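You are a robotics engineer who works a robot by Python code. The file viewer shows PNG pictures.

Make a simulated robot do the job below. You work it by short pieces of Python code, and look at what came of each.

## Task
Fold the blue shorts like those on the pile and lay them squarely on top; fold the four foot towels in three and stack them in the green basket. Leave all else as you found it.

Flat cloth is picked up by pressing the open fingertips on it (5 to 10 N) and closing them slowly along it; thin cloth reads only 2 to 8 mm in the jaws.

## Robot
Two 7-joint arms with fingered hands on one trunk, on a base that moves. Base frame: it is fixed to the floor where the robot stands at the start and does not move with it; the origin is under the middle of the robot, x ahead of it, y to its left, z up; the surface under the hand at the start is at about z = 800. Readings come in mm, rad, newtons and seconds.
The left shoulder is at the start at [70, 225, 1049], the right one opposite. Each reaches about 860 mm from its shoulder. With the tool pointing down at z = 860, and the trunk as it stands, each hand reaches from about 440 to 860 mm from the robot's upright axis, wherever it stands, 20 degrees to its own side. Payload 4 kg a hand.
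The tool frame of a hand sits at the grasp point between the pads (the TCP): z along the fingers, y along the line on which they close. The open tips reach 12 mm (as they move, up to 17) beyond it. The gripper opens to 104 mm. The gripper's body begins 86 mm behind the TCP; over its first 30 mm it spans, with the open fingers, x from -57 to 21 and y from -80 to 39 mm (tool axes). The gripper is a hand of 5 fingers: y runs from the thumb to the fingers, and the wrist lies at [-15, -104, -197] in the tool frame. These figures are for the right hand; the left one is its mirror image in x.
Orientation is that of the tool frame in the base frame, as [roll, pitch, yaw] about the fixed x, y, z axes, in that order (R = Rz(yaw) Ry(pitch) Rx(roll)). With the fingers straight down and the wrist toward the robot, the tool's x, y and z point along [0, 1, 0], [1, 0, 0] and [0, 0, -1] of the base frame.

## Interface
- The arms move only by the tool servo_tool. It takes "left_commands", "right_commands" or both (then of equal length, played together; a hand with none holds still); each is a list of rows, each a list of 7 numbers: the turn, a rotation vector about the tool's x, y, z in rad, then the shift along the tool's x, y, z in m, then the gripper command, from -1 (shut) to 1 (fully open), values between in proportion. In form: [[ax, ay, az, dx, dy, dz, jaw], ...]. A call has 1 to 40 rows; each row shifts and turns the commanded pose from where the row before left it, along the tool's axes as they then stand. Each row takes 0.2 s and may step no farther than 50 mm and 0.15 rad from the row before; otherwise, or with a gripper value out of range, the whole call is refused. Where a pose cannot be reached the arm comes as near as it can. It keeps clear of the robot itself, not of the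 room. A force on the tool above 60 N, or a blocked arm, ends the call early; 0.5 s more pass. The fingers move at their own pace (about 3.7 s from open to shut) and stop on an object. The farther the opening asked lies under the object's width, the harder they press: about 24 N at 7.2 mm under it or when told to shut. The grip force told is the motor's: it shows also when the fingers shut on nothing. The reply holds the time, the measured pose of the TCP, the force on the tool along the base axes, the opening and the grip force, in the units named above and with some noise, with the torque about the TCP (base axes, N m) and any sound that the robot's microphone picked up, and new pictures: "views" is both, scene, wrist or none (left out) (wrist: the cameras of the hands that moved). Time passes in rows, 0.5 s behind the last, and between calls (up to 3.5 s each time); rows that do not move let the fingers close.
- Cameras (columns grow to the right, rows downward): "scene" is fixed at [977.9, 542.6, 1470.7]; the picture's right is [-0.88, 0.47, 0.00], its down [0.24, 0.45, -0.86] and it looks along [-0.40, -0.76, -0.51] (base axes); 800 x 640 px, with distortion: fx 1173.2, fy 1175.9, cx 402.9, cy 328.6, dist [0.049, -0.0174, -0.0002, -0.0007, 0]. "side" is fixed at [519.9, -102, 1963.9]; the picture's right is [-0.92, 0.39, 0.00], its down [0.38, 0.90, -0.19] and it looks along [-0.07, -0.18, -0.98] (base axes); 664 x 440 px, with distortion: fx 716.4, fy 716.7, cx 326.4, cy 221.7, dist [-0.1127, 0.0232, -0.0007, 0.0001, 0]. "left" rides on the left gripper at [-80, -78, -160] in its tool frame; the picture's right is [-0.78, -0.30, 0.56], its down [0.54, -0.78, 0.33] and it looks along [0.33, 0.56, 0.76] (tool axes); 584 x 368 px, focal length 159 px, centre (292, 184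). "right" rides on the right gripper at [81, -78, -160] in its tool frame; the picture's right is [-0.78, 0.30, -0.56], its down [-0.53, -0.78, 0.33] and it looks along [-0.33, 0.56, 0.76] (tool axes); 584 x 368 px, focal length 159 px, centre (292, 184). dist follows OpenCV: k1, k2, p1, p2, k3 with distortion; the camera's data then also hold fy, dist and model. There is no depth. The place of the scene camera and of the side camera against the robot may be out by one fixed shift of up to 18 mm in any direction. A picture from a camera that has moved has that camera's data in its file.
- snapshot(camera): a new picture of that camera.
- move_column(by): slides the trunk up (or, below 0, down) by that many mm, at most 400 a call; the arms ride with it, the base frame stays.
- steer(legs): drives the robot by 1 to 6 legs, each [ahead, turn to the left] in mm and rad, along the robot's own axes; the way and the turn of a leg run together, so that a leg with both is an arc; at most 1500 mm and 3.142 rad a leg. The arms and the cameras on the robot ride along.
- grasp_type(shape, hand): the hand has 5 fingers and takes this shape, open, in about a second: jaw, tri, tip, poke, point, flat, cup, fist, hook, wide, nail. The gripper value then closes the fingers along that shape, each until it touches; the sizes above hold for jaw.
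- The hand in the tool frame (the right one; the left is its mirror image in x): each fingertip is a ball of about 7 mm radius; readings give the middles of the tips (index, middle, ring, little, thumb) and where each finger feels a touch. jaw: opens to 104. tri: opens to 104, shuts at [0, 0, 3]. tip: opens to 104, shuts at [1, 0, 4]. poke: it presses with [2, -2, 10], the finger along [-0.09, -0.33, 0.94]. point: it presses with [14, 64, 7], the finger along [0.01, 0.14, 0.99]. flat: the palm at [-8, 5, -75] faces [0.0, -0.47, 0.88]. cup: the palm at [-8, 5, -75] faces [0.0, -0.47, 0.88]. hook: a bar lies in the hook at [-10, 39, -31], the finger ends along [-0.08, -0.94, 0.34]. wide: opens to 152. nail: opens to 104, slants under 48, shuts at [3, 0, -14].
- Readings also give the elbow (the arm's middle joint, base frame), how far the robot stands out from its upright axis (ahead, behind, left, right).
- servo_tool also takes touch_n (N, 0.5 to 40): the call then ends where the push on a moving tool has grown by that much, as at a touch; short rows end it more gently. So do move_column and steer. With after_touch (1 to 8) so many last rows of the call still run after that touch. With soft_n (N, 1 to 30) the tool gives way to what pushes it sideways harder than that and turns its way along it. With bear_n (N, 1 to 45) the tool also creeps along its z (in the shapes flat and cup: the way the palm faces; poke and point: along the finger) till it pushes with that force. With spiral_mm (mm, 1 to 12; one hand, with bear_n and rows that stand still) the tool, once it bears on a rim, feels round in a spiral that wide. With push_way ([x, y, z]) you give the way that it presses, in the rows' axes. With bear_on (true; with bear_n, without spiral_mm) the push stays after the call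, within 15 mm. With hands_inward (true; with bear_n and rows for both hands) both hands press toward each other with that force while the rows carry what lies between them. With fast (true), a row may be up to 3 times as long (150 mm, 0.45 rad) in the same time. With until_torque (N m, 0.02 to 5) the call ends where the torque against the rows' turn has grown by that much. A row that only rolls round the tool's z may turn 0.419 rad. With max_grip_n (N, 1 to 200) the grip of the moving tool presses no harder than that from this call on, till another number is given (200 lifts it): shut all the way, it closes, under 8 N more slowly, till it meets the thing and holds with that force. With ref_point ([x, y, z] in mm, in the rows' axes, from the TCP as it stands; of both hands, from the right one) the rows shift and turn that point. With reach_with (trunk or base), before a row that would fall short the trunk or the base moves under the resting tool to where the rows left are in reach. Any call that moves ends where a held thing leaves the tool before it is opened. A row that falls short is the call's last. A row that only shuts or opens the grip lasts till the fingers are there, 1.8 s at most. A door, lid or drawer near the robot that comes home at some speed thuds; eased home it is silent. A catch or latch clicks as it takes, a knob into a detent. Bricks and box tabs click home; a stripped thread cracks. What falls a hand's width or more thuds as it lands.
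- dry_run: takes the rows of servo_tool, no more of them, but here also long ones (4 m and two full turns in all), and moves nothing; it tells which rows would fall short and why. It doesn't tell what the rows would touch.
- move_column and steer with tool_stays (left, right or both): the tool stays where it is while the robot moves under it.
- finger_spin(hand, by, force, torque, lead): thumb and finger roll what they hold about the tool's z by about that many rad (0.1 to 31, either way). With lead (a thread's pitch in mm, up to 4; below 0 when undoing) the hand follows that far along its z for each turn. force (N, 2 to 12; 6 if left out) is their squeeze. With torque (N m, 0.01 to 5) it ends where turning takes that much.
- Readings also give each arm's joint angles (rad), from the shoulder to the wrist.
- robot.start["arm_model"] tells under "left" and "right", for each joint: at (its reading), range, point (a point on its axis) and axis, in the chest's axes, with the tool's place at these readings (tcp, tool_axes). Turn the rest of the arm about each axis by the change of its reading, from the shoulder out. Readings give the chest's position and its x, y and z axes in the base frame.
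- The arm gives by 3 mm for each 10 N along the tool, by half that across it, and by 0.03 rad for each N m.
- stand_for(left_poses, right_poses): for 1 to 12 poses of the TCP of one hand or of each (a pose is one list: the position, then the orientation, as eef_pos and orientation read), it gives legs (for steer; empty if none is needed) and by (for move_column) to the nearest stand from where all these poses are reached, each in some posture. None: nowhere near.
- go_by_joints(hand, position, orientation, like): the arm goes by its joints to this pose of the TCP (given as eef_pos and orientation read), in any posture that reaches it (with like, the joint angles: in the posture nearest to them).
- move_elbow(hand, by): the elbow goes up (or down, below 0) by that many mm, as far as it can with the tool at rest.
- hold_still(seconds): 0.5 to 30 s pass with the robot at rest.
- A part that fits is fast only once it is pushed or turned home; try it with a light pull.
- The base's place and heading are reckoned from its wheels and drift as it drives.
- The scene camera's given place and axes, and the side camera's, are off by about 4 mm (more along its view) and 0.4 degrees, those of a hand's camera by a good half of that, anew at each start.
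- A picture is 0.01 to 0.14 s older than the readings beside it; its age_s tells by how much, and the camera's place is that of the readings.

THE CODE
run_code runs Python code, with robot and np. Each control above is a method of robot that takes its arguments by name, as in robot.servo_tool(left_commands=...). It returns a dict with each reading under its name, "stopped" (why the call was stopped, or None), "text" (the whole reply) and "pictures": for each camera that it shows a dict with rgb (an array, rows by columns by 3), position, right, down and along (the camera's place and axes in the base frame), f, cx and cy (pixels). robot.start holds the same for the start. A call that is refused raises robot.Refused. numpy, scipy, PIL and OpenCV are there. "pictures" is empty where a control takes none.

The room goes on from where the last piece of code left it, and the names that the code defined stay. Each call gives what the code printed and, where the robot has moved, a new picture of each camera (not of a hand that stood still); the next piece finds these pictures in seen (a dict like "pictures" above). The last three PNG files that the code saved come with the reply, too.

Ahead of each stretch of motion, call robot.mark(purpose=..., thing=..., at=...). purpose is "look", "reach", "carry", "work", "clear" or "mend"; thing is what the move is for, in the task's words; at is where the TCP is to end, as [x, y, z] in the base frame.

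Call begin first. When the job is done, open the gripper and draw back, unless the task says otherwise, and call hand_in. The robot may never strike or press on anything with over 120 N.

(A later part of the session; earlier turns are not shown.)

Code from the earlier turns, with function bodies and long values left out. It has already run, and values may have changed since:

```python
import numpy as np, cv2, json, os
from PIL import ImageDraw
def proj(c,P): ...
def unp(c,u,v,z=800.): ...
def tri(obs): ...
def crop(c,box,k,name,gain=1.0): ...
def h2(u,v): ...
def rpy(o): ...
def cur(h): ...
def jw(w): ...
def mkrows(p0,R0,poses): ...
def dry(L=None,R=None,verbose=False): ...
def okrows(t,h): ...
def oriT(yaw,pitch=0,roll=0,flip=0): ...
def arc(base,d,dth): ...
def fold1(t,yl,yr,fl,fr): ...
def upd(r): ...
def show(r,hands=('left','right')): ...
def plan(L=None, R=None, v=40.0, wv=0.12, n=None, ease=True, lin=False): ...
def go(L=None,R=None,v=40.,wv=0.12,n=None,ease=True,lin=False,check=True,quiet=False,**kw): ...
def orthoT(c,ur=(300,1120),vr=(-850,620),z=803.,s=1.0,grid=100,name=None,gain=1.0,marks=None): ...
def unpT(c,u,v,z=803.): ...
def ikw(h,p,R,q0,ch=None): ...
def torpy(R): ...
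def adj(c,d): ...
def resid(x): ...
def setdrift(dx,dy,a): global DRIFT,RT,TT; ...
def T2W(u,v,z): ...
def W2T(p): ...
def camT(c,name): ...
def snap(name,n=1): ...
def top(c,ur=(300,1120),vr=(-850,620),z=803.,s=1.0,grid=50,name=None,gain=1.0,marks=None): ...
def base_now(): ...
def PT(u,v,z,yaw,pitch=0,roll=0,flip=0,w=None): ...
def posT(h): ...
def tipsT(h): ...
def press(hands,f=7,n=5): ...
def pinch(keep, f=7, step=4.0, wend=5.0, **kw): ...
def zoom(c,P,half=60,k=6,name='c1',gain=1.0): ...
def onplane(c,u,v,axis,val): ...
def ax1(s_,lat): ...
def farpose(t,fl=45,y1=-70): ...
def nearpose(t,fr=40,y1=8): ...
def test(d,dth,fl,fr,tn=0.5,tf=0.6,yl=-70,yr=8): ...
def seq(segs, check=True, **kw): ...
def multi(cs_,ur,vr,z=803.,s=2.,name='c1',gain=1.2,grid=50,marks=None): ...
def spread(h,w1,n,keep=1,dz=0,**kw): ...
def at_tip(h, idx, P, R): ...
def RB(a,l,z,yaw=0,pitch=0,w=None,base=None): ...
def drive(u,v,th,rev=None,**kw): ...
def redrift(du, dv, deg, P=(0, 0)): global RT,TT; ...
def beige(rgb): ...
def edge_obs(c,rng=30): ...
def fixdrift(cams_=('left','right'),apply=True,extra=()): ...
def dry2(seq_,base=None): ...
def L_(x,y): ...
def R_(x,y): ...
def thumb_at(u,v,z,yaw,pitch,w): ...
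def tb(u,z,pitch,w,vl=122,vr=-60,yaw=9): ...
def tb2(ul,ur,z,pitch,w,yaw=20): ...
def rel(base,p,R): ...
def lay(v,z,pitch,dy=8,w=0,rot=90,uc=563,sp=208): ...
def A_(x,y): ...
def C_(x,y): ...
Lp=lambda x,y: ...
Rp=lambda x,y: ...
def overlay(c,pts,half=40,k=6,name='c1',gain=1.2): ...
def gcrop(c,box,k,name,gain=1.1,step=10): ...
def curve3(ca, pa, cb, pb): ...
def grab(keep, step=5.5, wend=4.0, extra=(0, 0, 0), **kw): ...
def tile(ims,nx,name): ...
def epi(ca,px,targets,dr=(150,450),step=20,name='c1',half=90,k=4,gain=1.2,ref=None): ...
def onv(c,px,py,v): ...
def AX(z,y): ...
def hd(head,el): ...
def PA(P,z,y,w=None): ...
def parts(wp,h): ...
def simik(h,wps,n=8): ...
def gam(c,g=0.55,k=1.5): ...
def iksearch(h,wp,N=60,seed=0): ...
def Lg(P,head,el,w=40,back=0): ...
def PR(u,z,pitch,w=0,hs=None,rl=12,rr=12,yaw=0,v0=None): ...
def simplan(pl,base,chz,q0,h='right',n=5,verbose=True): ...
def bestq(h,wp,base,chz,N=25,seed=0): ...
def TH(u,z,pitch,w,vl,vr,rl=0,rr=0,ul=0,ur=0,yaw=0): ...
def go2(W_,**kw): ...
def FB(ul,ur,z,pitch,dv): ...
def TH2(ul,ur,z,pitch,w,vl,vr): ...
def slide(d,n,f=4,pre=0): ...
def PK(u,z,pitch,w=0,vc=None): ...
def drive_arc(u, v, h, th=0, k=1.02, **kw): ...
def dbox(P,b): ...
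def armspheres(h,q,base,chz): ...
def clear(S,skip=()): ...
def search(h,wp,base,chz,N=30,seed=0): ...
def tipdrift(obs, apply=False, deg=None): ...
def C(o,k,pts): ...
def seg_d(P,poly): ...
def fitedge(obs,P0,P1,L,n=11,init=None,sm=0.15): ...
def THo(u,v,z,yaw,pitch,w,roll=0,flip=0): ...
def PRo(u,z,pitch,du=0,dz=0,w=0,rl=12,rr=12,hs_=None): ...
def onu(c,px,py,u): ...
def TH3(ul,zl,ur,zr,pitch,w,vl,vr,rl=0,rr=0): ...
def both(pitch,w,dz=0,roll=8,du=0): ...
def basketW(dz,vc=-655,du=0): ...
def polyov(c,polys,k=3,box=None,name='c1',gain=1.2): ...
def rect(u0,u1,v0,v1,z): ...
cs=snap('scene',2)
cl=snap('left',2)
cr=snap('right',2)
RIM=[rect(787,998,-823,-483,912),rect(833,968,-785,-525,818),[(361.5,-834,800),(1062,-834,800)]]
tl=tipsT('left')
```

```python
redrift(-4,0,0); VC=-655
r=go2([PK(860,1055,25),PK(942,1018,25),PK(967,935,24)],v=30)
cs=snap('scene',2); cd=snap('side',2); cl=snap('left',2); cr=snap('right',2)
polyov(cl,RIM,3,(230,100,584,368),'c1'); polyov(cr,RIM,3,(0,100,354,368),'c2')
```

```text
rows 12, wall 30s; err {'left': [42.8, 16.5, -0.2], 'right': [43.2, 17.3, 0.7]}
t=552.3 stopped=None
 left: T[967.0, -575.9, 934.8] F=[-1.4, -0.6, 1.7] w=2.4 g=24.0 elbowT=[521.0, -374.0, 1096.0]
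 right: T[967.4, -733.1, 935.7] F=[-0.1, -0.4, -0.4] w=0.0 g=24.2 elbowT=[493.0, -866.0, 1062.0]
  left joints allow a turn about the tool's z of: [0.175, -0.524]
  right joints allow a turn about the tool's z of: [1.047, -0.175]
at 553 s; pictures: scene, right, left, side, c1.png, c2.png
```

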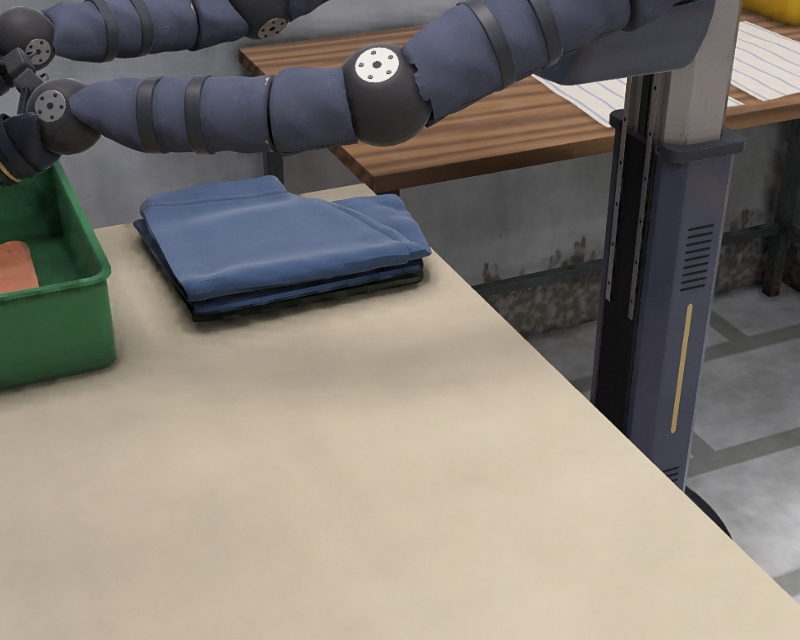

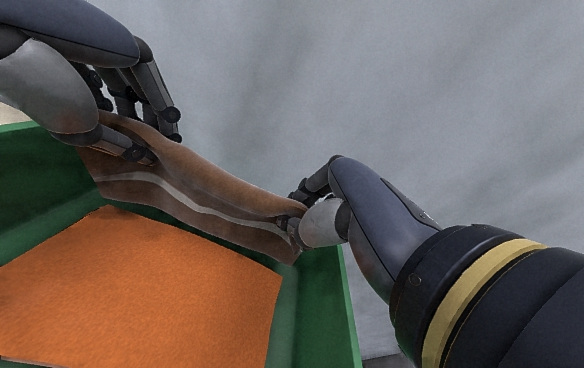

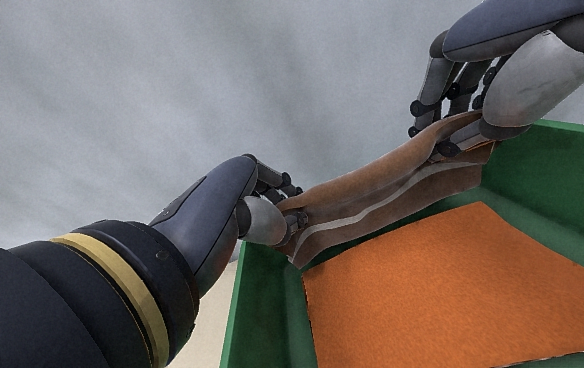

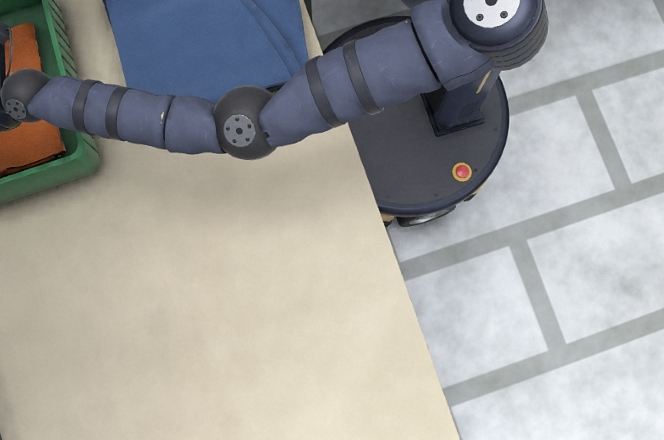

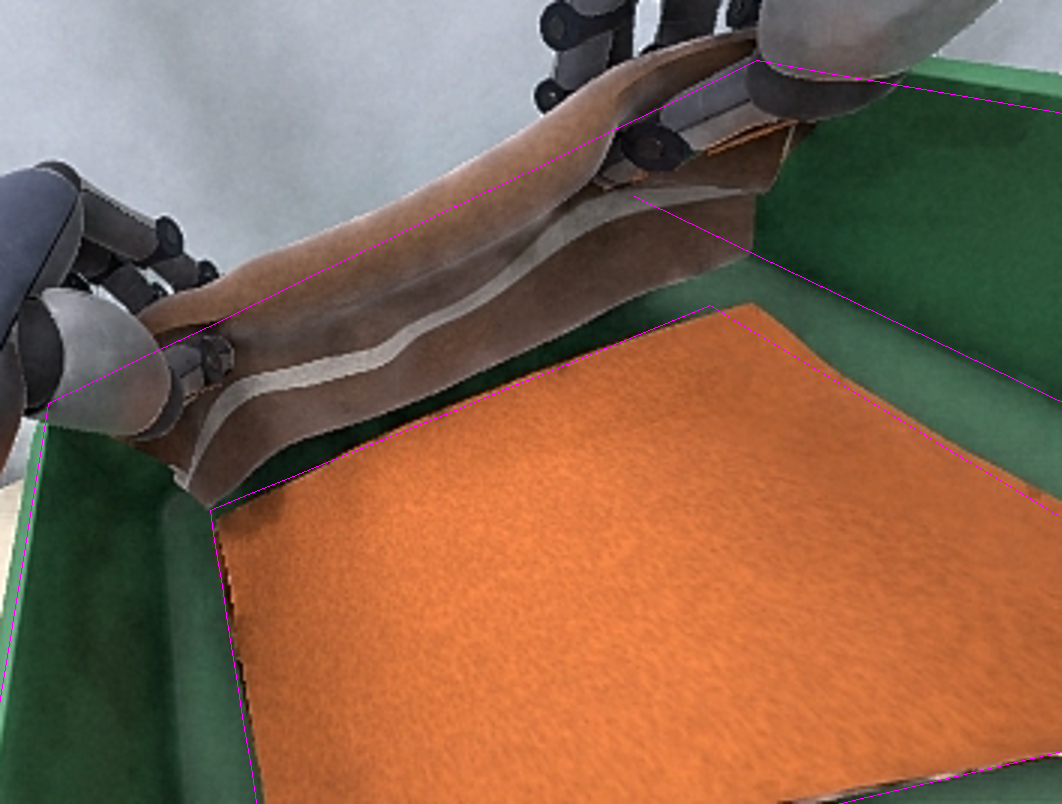

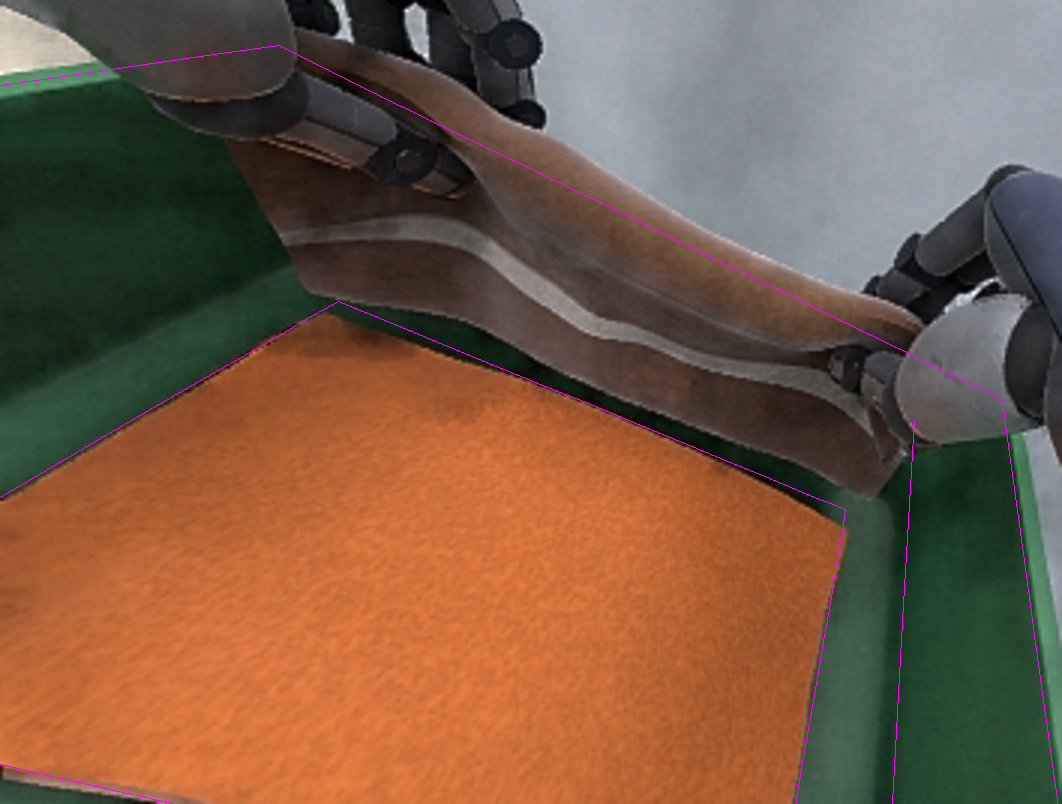

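```python
def t2(a,b,oa=(230,100),ob=(0,100),k=3): 
    P,e=tri([(cl,*C(oa,k,[a])[0]),(cr,*C(ob,k,[b])[0])]); return P.round(1).tolist(),np.abs(e).max().round(1)
print('brown L',t2((210,507),(308,291)),'R',t2((752,255),(875,497)))
print('orange far L',t2((215,517),(325,313)),'R',t2((753,303),(846,532)))
```

```text
brown L ([946.6, -540.3, 855.4], np.float64(0.8)) R ([951.6, -779.7, 865.8], np.float64(0.4))
orange far L ([959.9, -529.1, 822.2], np.float64(0.9)) R ([944.1, -776.3, 845.7], np.float64(1.5))
at 553 s; pictures: none, as the robot has not moved
```

```python
VC=-654
r=go2([PK(968,920,23),PK(960,906,21),PK(925,876,13),PK(886,844,5)],v=18)
cl=snap('left',2); cr=snap('right',2)
polyov(cl,RIM,3,(230,60,584,368),'c1'); polyov(cr,RIM,3,(0,60,354,368),'c2')
```

```text
rows 10, wall 40s; err {'left': [42.9, 16.1, 0.7], 'right': [42.3, 16.5, 0.0]}
t=555.7 stopped=None
 left: T[886.1, -575.4, 844.7] F=[-0.2, -0.4, 3.0] w=2.0 g=23.7 elbowT=[507.0, -350.0, 1063.0]
 right: T[885.5, -732.9, 844.0] F=[-0.3, -0.6, 0.6] w=0.0 g=24.1 elbowT=[470.0, -886.0, 1029.0]
  left joints allow a turn about the tool's z of: [0.349, -0.698]
  right joints allow a turn about the tool's z of: [1.047, -0.698]
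at 556 s; pictures: scene, right, left, side, c1.png, c2.png
```

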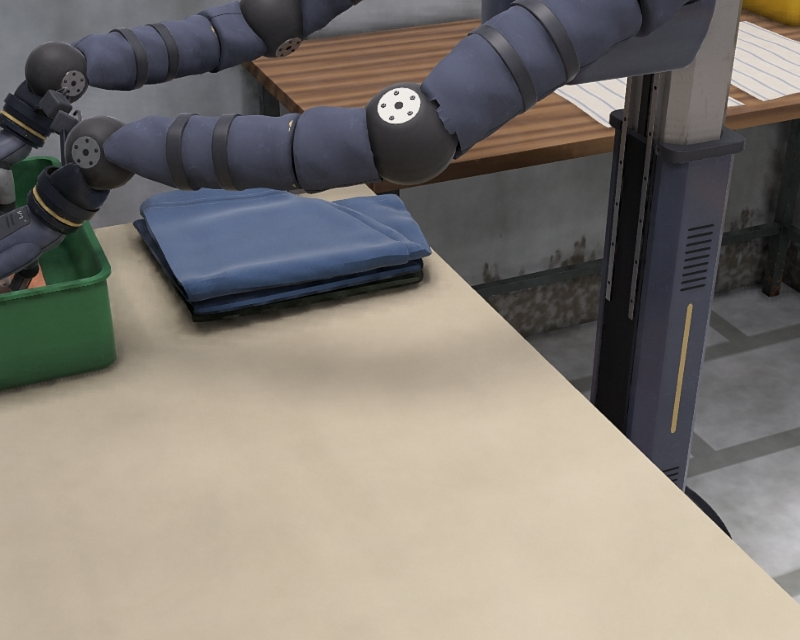

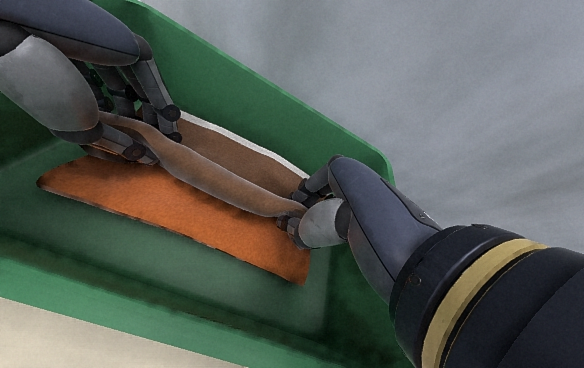

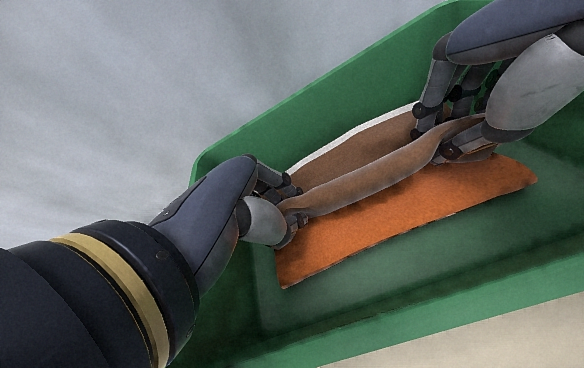

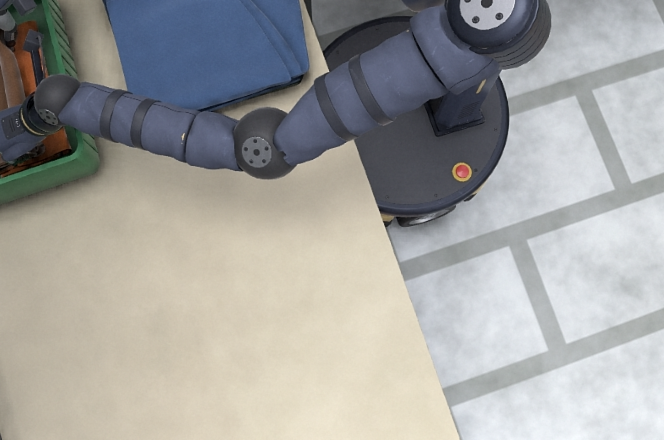

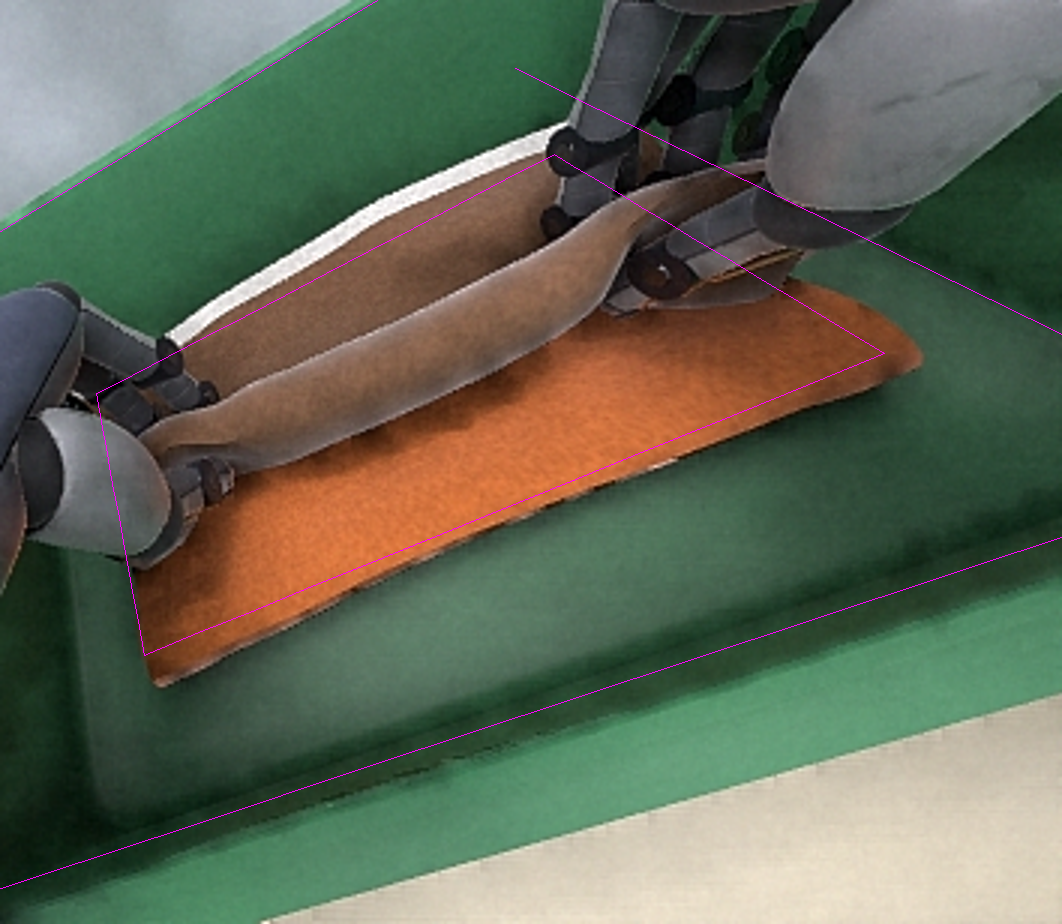

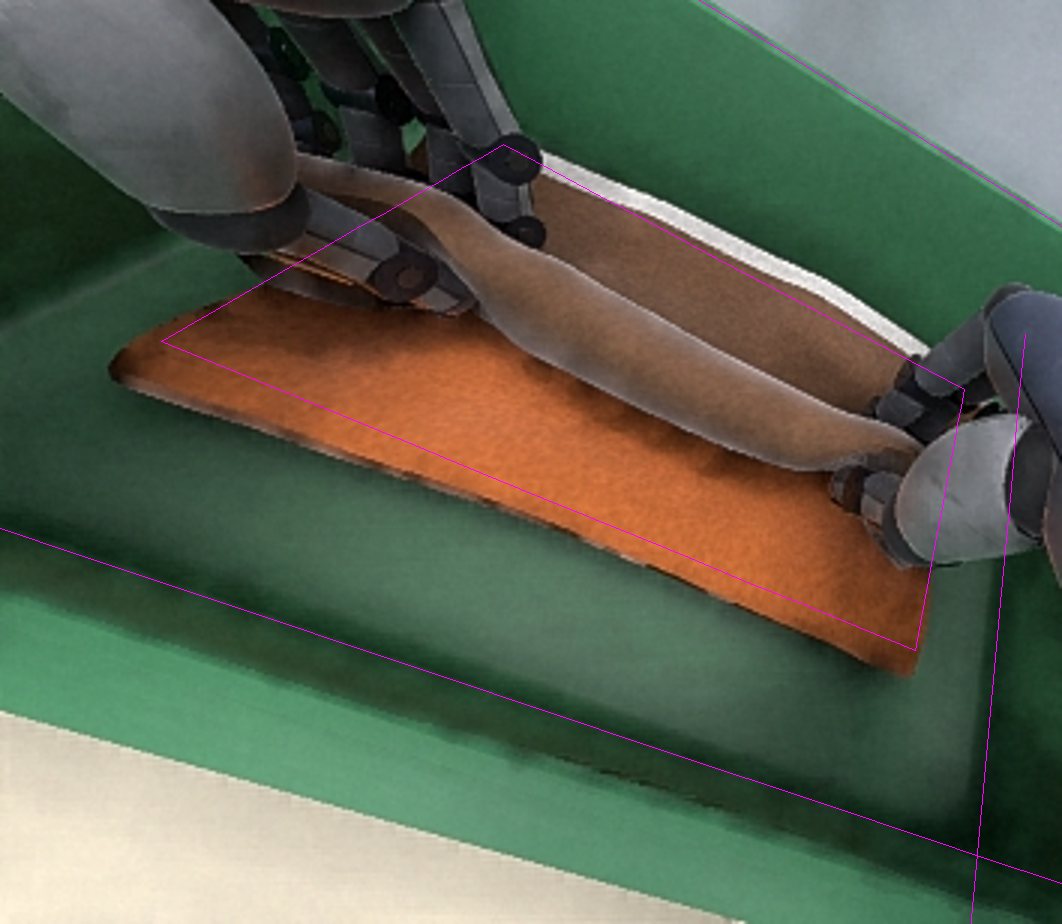

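```python
print([unp(cl,*p,842).round().tolist() for p in C((230,60),3,[(170,335),(360,212),(560,125)])],[unp(cr,*p,842).round().tolist() for p in C((0,60),3,[(545,153),(800,275),(925,352)])])
robot.mark(purpose='clear',thing='brown foot towel',at=T2W(800,-733,1080).round().tolist())
r=seq([(*PK(880,851,5,w=22),5),(*PK(875,856,5,w=64),8),(*PK(876,890,5,w=64),2),(*PK(876,960,8,w=64),3)])
cl=snap('left',2); cr=snap('right',2); cd=snap('side',2)
multi([cl,cr,cd],(770,1010),(-830,-470),z=836,s=1.5,name='c1')
```

```text
[[958.0, -582.0, 842.0], [971.0, -691.0, 842.0], [960.0, -777.0, 842.0]] [[953.0, -558.0, 842.0], [962.0, -676.0, 842.0], [956.0, -748.0, 842.0]]
wall 57s
t=561.5 stopped=None
 left: T[875.5, -575.1, 959.6] F=[-1.0, -1.2, 2.0] w=63.2 g=0.1 elbowT=[518.0, -313.0, 1098.0]
 right: T[875.8, -734.4, 960.3] F=[-1.2, 0.3, -0.5] w=62.4 g=0.1 elbowT=[474.0, -917.0, 1054.0]
  left joints allow a turn about the tool's z of: [1.222, -1.222]
  right joints allow a turn about the tool's z of: [1.396, -1.222]
at 561 s; pictures: scene, right, left, side, c1.png
```

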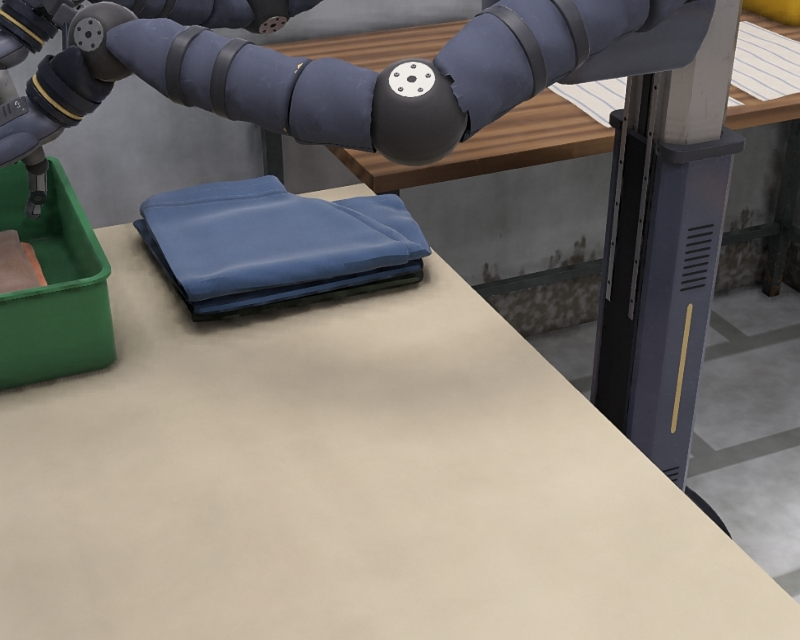

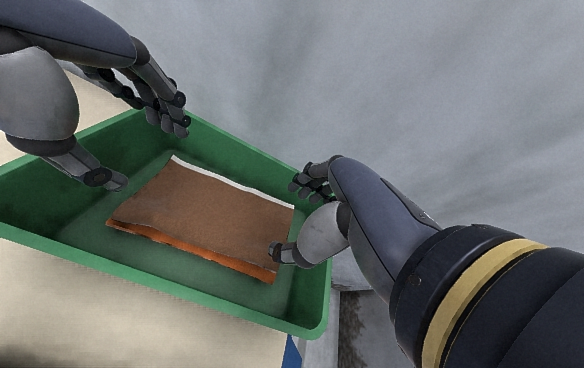

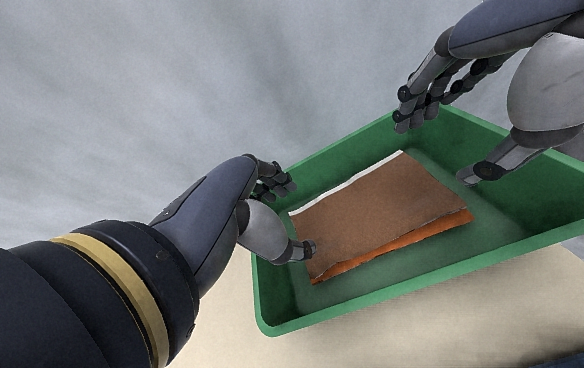

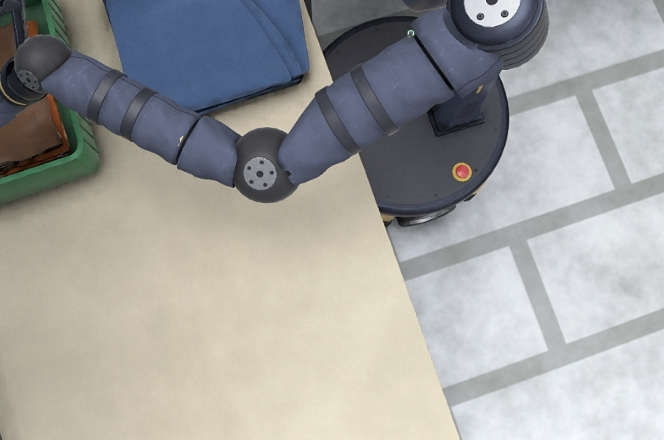

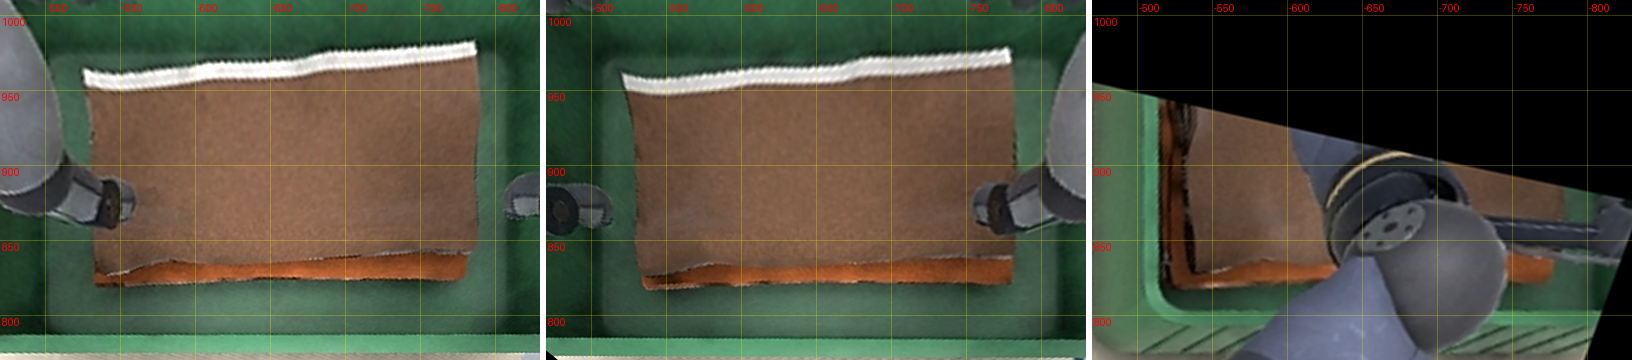

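```python
robot.mark(purpose='reach',thing='teal foot towel',at=T2W(440,390,1060).round().tolist())
r=go(L=[PT(830,-545,1020,-3,8,w=60),RB(535,170,1060,-5,5,w=55)],R=[PT(830,-745,1020,3,8,w=60),RB(535,-170,1060,5,5,w=55)])
b=base_now(); br=np.degrees(np.arctan2(385-b[1],-85-b[0])); print(b,br)
r=upd(robot.steer(legs=[[0,float(np.radians(br-b[2]))]])); show(r); print(base_now())
```

```text
rows 9, wall 3s; err {'left': [43.1, 17.5, -1.1], 'right': [42.7, 16.2, -0.5]}
t=563.8 stopped=None
 left: T[676.6, -426.9, 1058.9] F=[-1.2, -0.5, 1.7] w=55.2 g=0.1 elbowT=[437.0, -134.0, 1136.0]
 right: T[669.8, -768.1, 1059.5] F=[-0.7, -0.7, -0.6] w=55.2 g=0.1 elbowT=[424.0, -1011.0, 1064.0]
  left joints allow a turn about the tool's z of: [3.84, -2.443]
  right joints allow a turn about the tool's z of: [2.094, -3.84]
(np.float64(138.4), np.float64(-587.9), np.float64(-1.08)) 102.93223544991305
t=568.5 stopped=None
 left: T[-159.6, -111.2, 1059.0] F=[1.0, -2.9, 1.4] w=55.2 g=0.1 elbowT=[-379.0, -420.0, 1136.0]
 right: T[171.2, -26.8, 1059.1] F=[1.0, -1.0, -0.8] w=55.2 g=0.1 elbowT=[470.0, -199.0, 1064.0]
(np.float64(138.3), np.float64(-587.5), np.float64(104.33))
at 569 s; pictures: scene, right, left, side
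```

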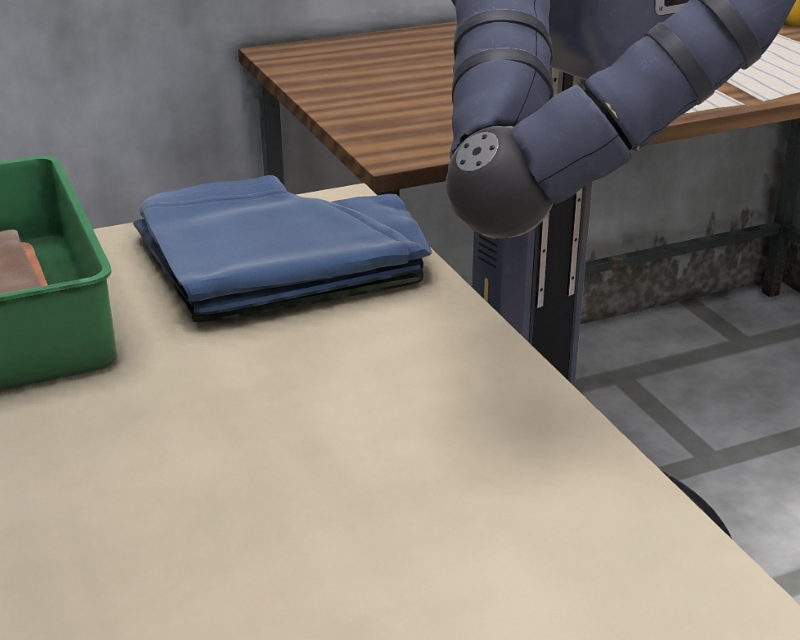

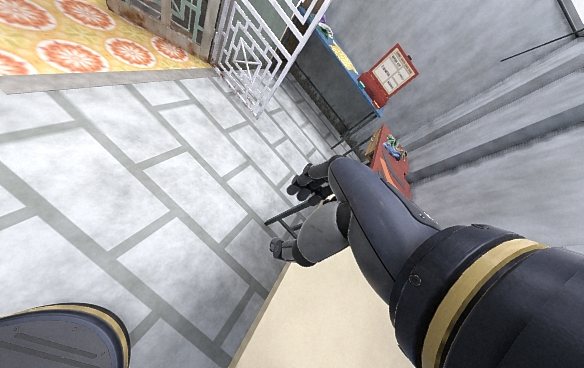

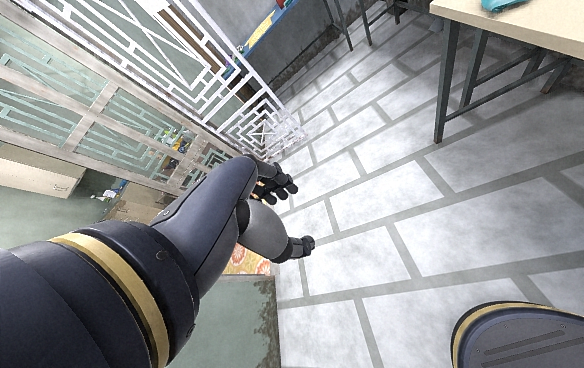

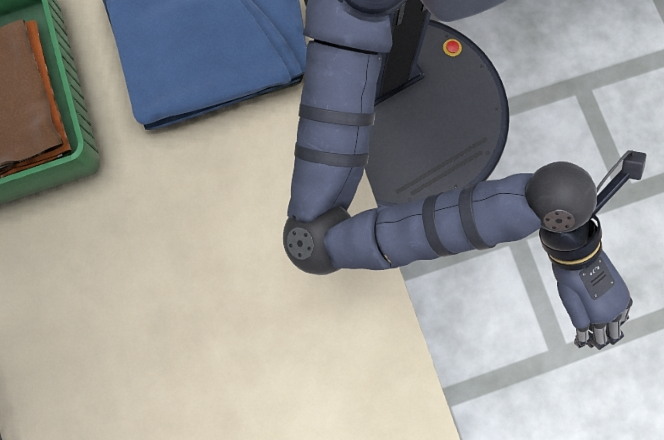

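```python
cl=snap('left',3); cr=snap('right',3)
multi([cl,cr],(-1400,900),(-600,2200),z=0,s=0.28,name='c1',grid=200)
for nm,c,p in (('gate end',cr,(258,119)),('gate hinge',cr,(217,70)),('gate end L',cl,(306,138)),('leg',cl,(438,141)),('wall',cl,(281,360)),('wall2',cl,(276,280))): print(nm,unp(c,*p,0).round())
print(tri([(cr,258,119),(cl,306,138)]))
```

```text
gate end [-489. 1327.    0.]
gate hinge [-1164.  1330.     0.]
gate end L [-512. 1280.    0.]
leg [389. 526.   0.]
wall [-1080.  -566.     0.]
wall2 [-1087.   -93.     0.]
(array([-601.8705904 , 1585.03113035, -232.18225502]), [array([-0.8,  0.8]), array([-0.5, -0.9])])
at 569 s; pictures: c1.png
```

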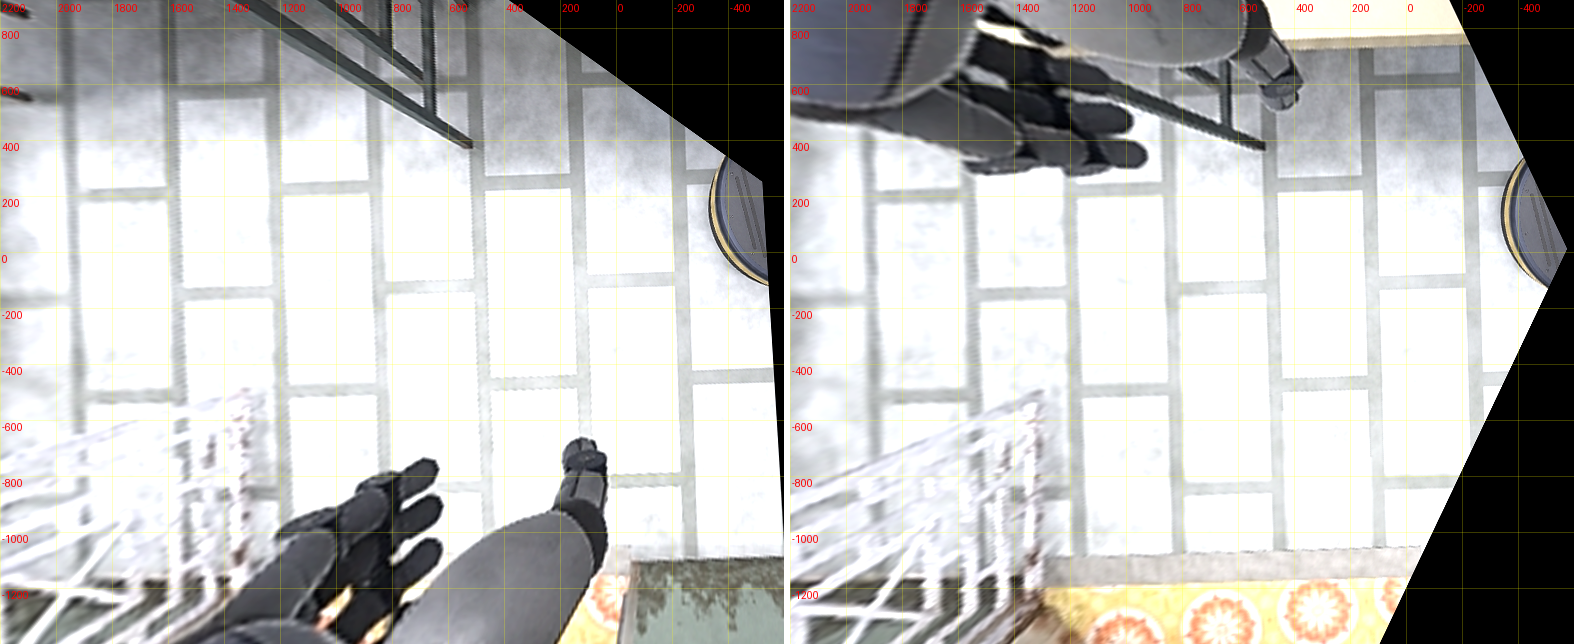

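```python
r=upd(robot.steer(legs=[[992.,0.],[0.,float(np.radians(-103))]])); show(r); print(base_now())
fixdrift(apply=False)
cl=snap('left',5); cr=snap('right',5)
multi([cl,cr],(330,900),(190,600),z=805,s=1.8,name='c1',gain=1.0)
```

```text
t=578.0 stopped=None
 left: T[462.0, 493.9, 1059.4] F=[-1.5, -0.2, 1.3] w=55.2 g=0.0 elbowT=[242.0, 801.0, 1136.0]
 right: T[434.0, 153.5, 1059.0] F=[-1.6, -0.5, -0.9] w=55.2 g=0.0 elbowT=[173.0, -73.0, 1064.0]
(np.float64(-85.6), np.float64(367.1), np.float64(-4.63))
drift [-26.51  -0.49   0.85] {0: (81, 0.1), 1: (7, 2.3), 2: (64, 0.0), 3: (15, 0.6)}
at 578 s; pictures: scene, right, left, side, c1.png
```

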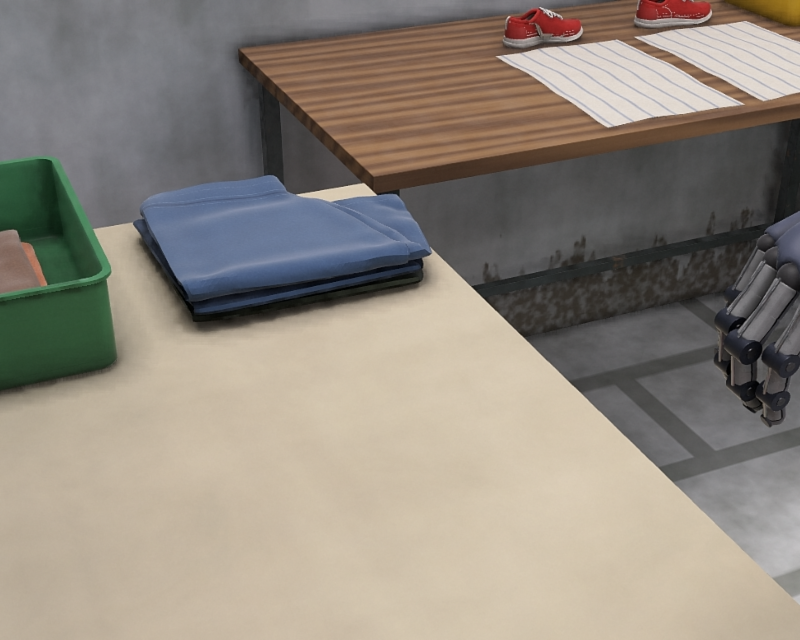

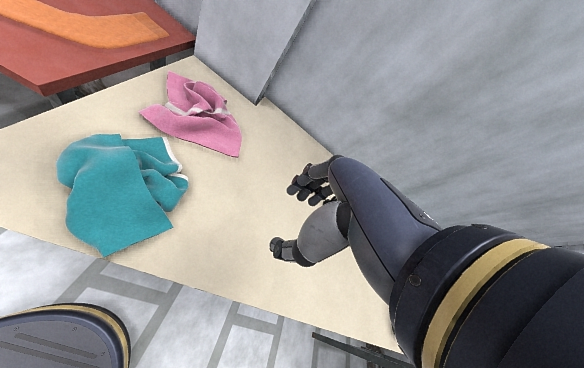

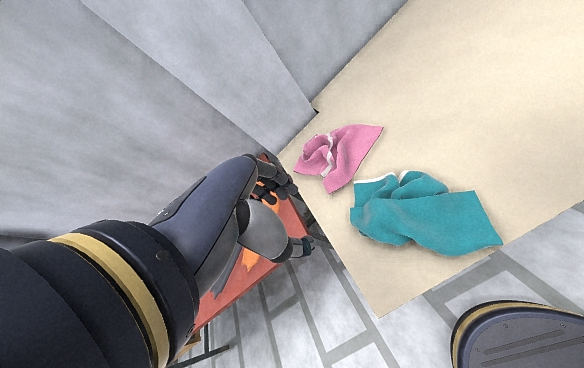

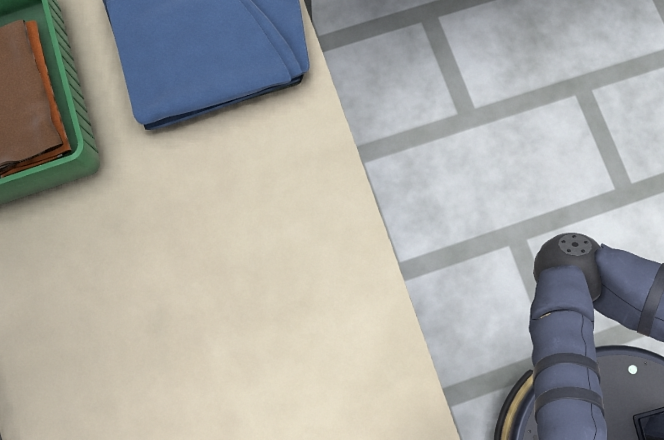

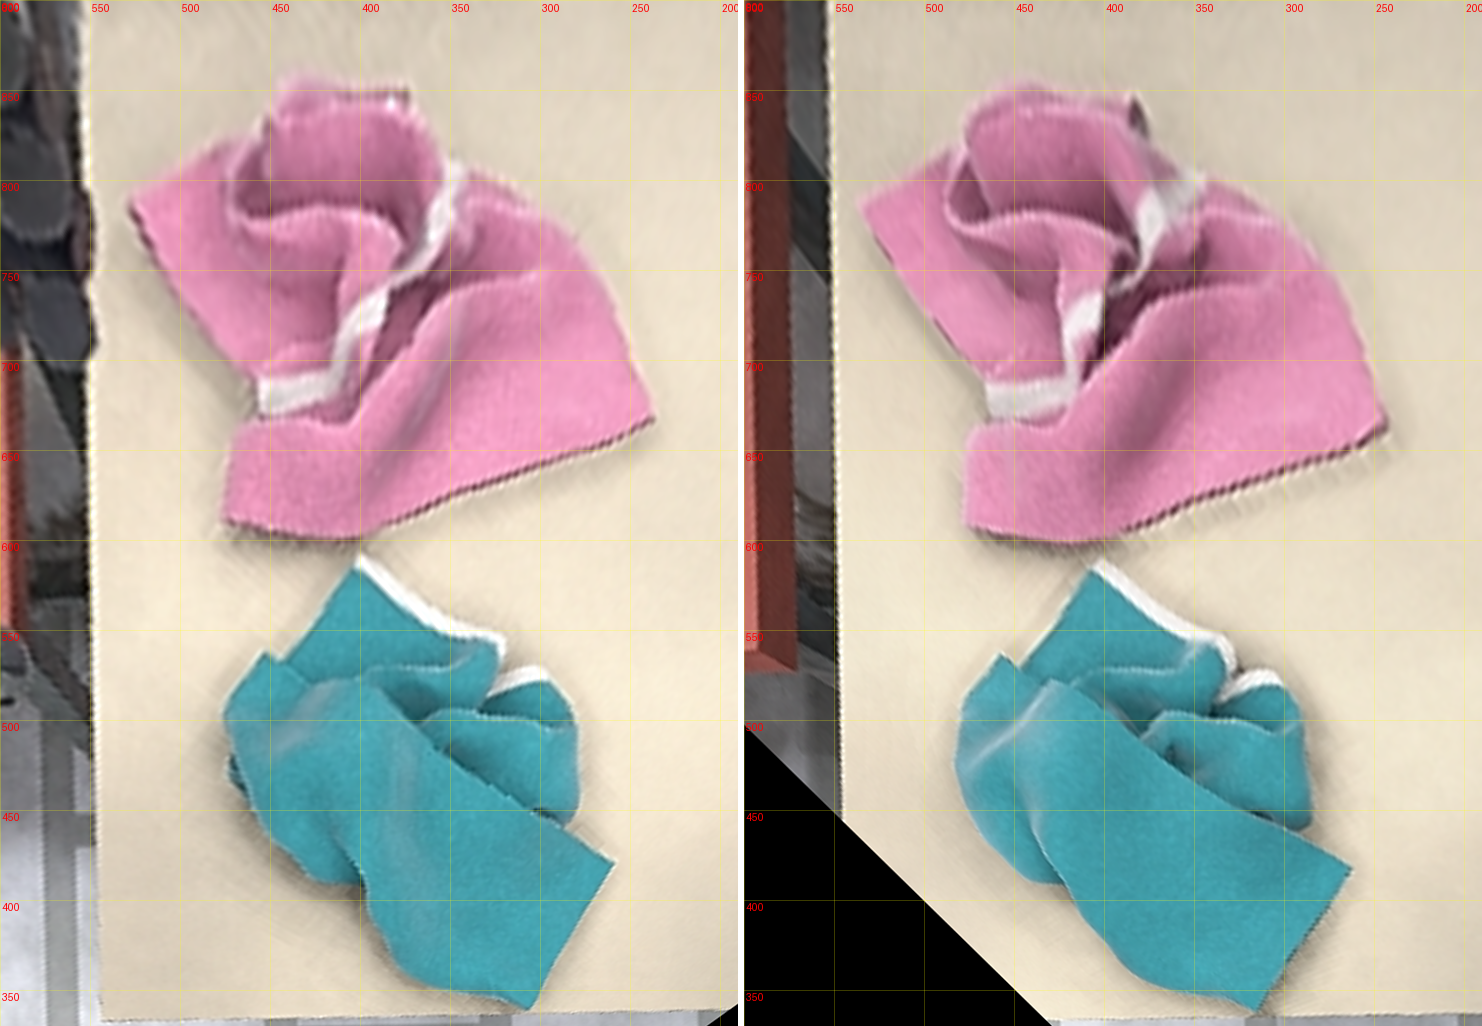

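```python
fixdrift(apply=True); print(base_now())
cl=snap('left',6); cr=snap('right',6)
gcrop(cl,(340,160,515,270),8,'c1',1.15); gcrop(cr,(45,120,200,265),8,'c2',1.15)
print(cl['position'],cr['position'])
```

```text
drift [-26.49  -0.51   0.84] {0: (82, 0.1), 1: (5, 2.6), 2: (64, 0.0), 3: (16, 0.9)}
(np.float64(-59.1), np.float64(377.3), np.float64(-5.48))
[ 386.15402176  433.14543895 1211.92895254] [ 365.2164173   232.72976028 1210.25466967]
at 578 s; pictures: c1.png, c2.png
```

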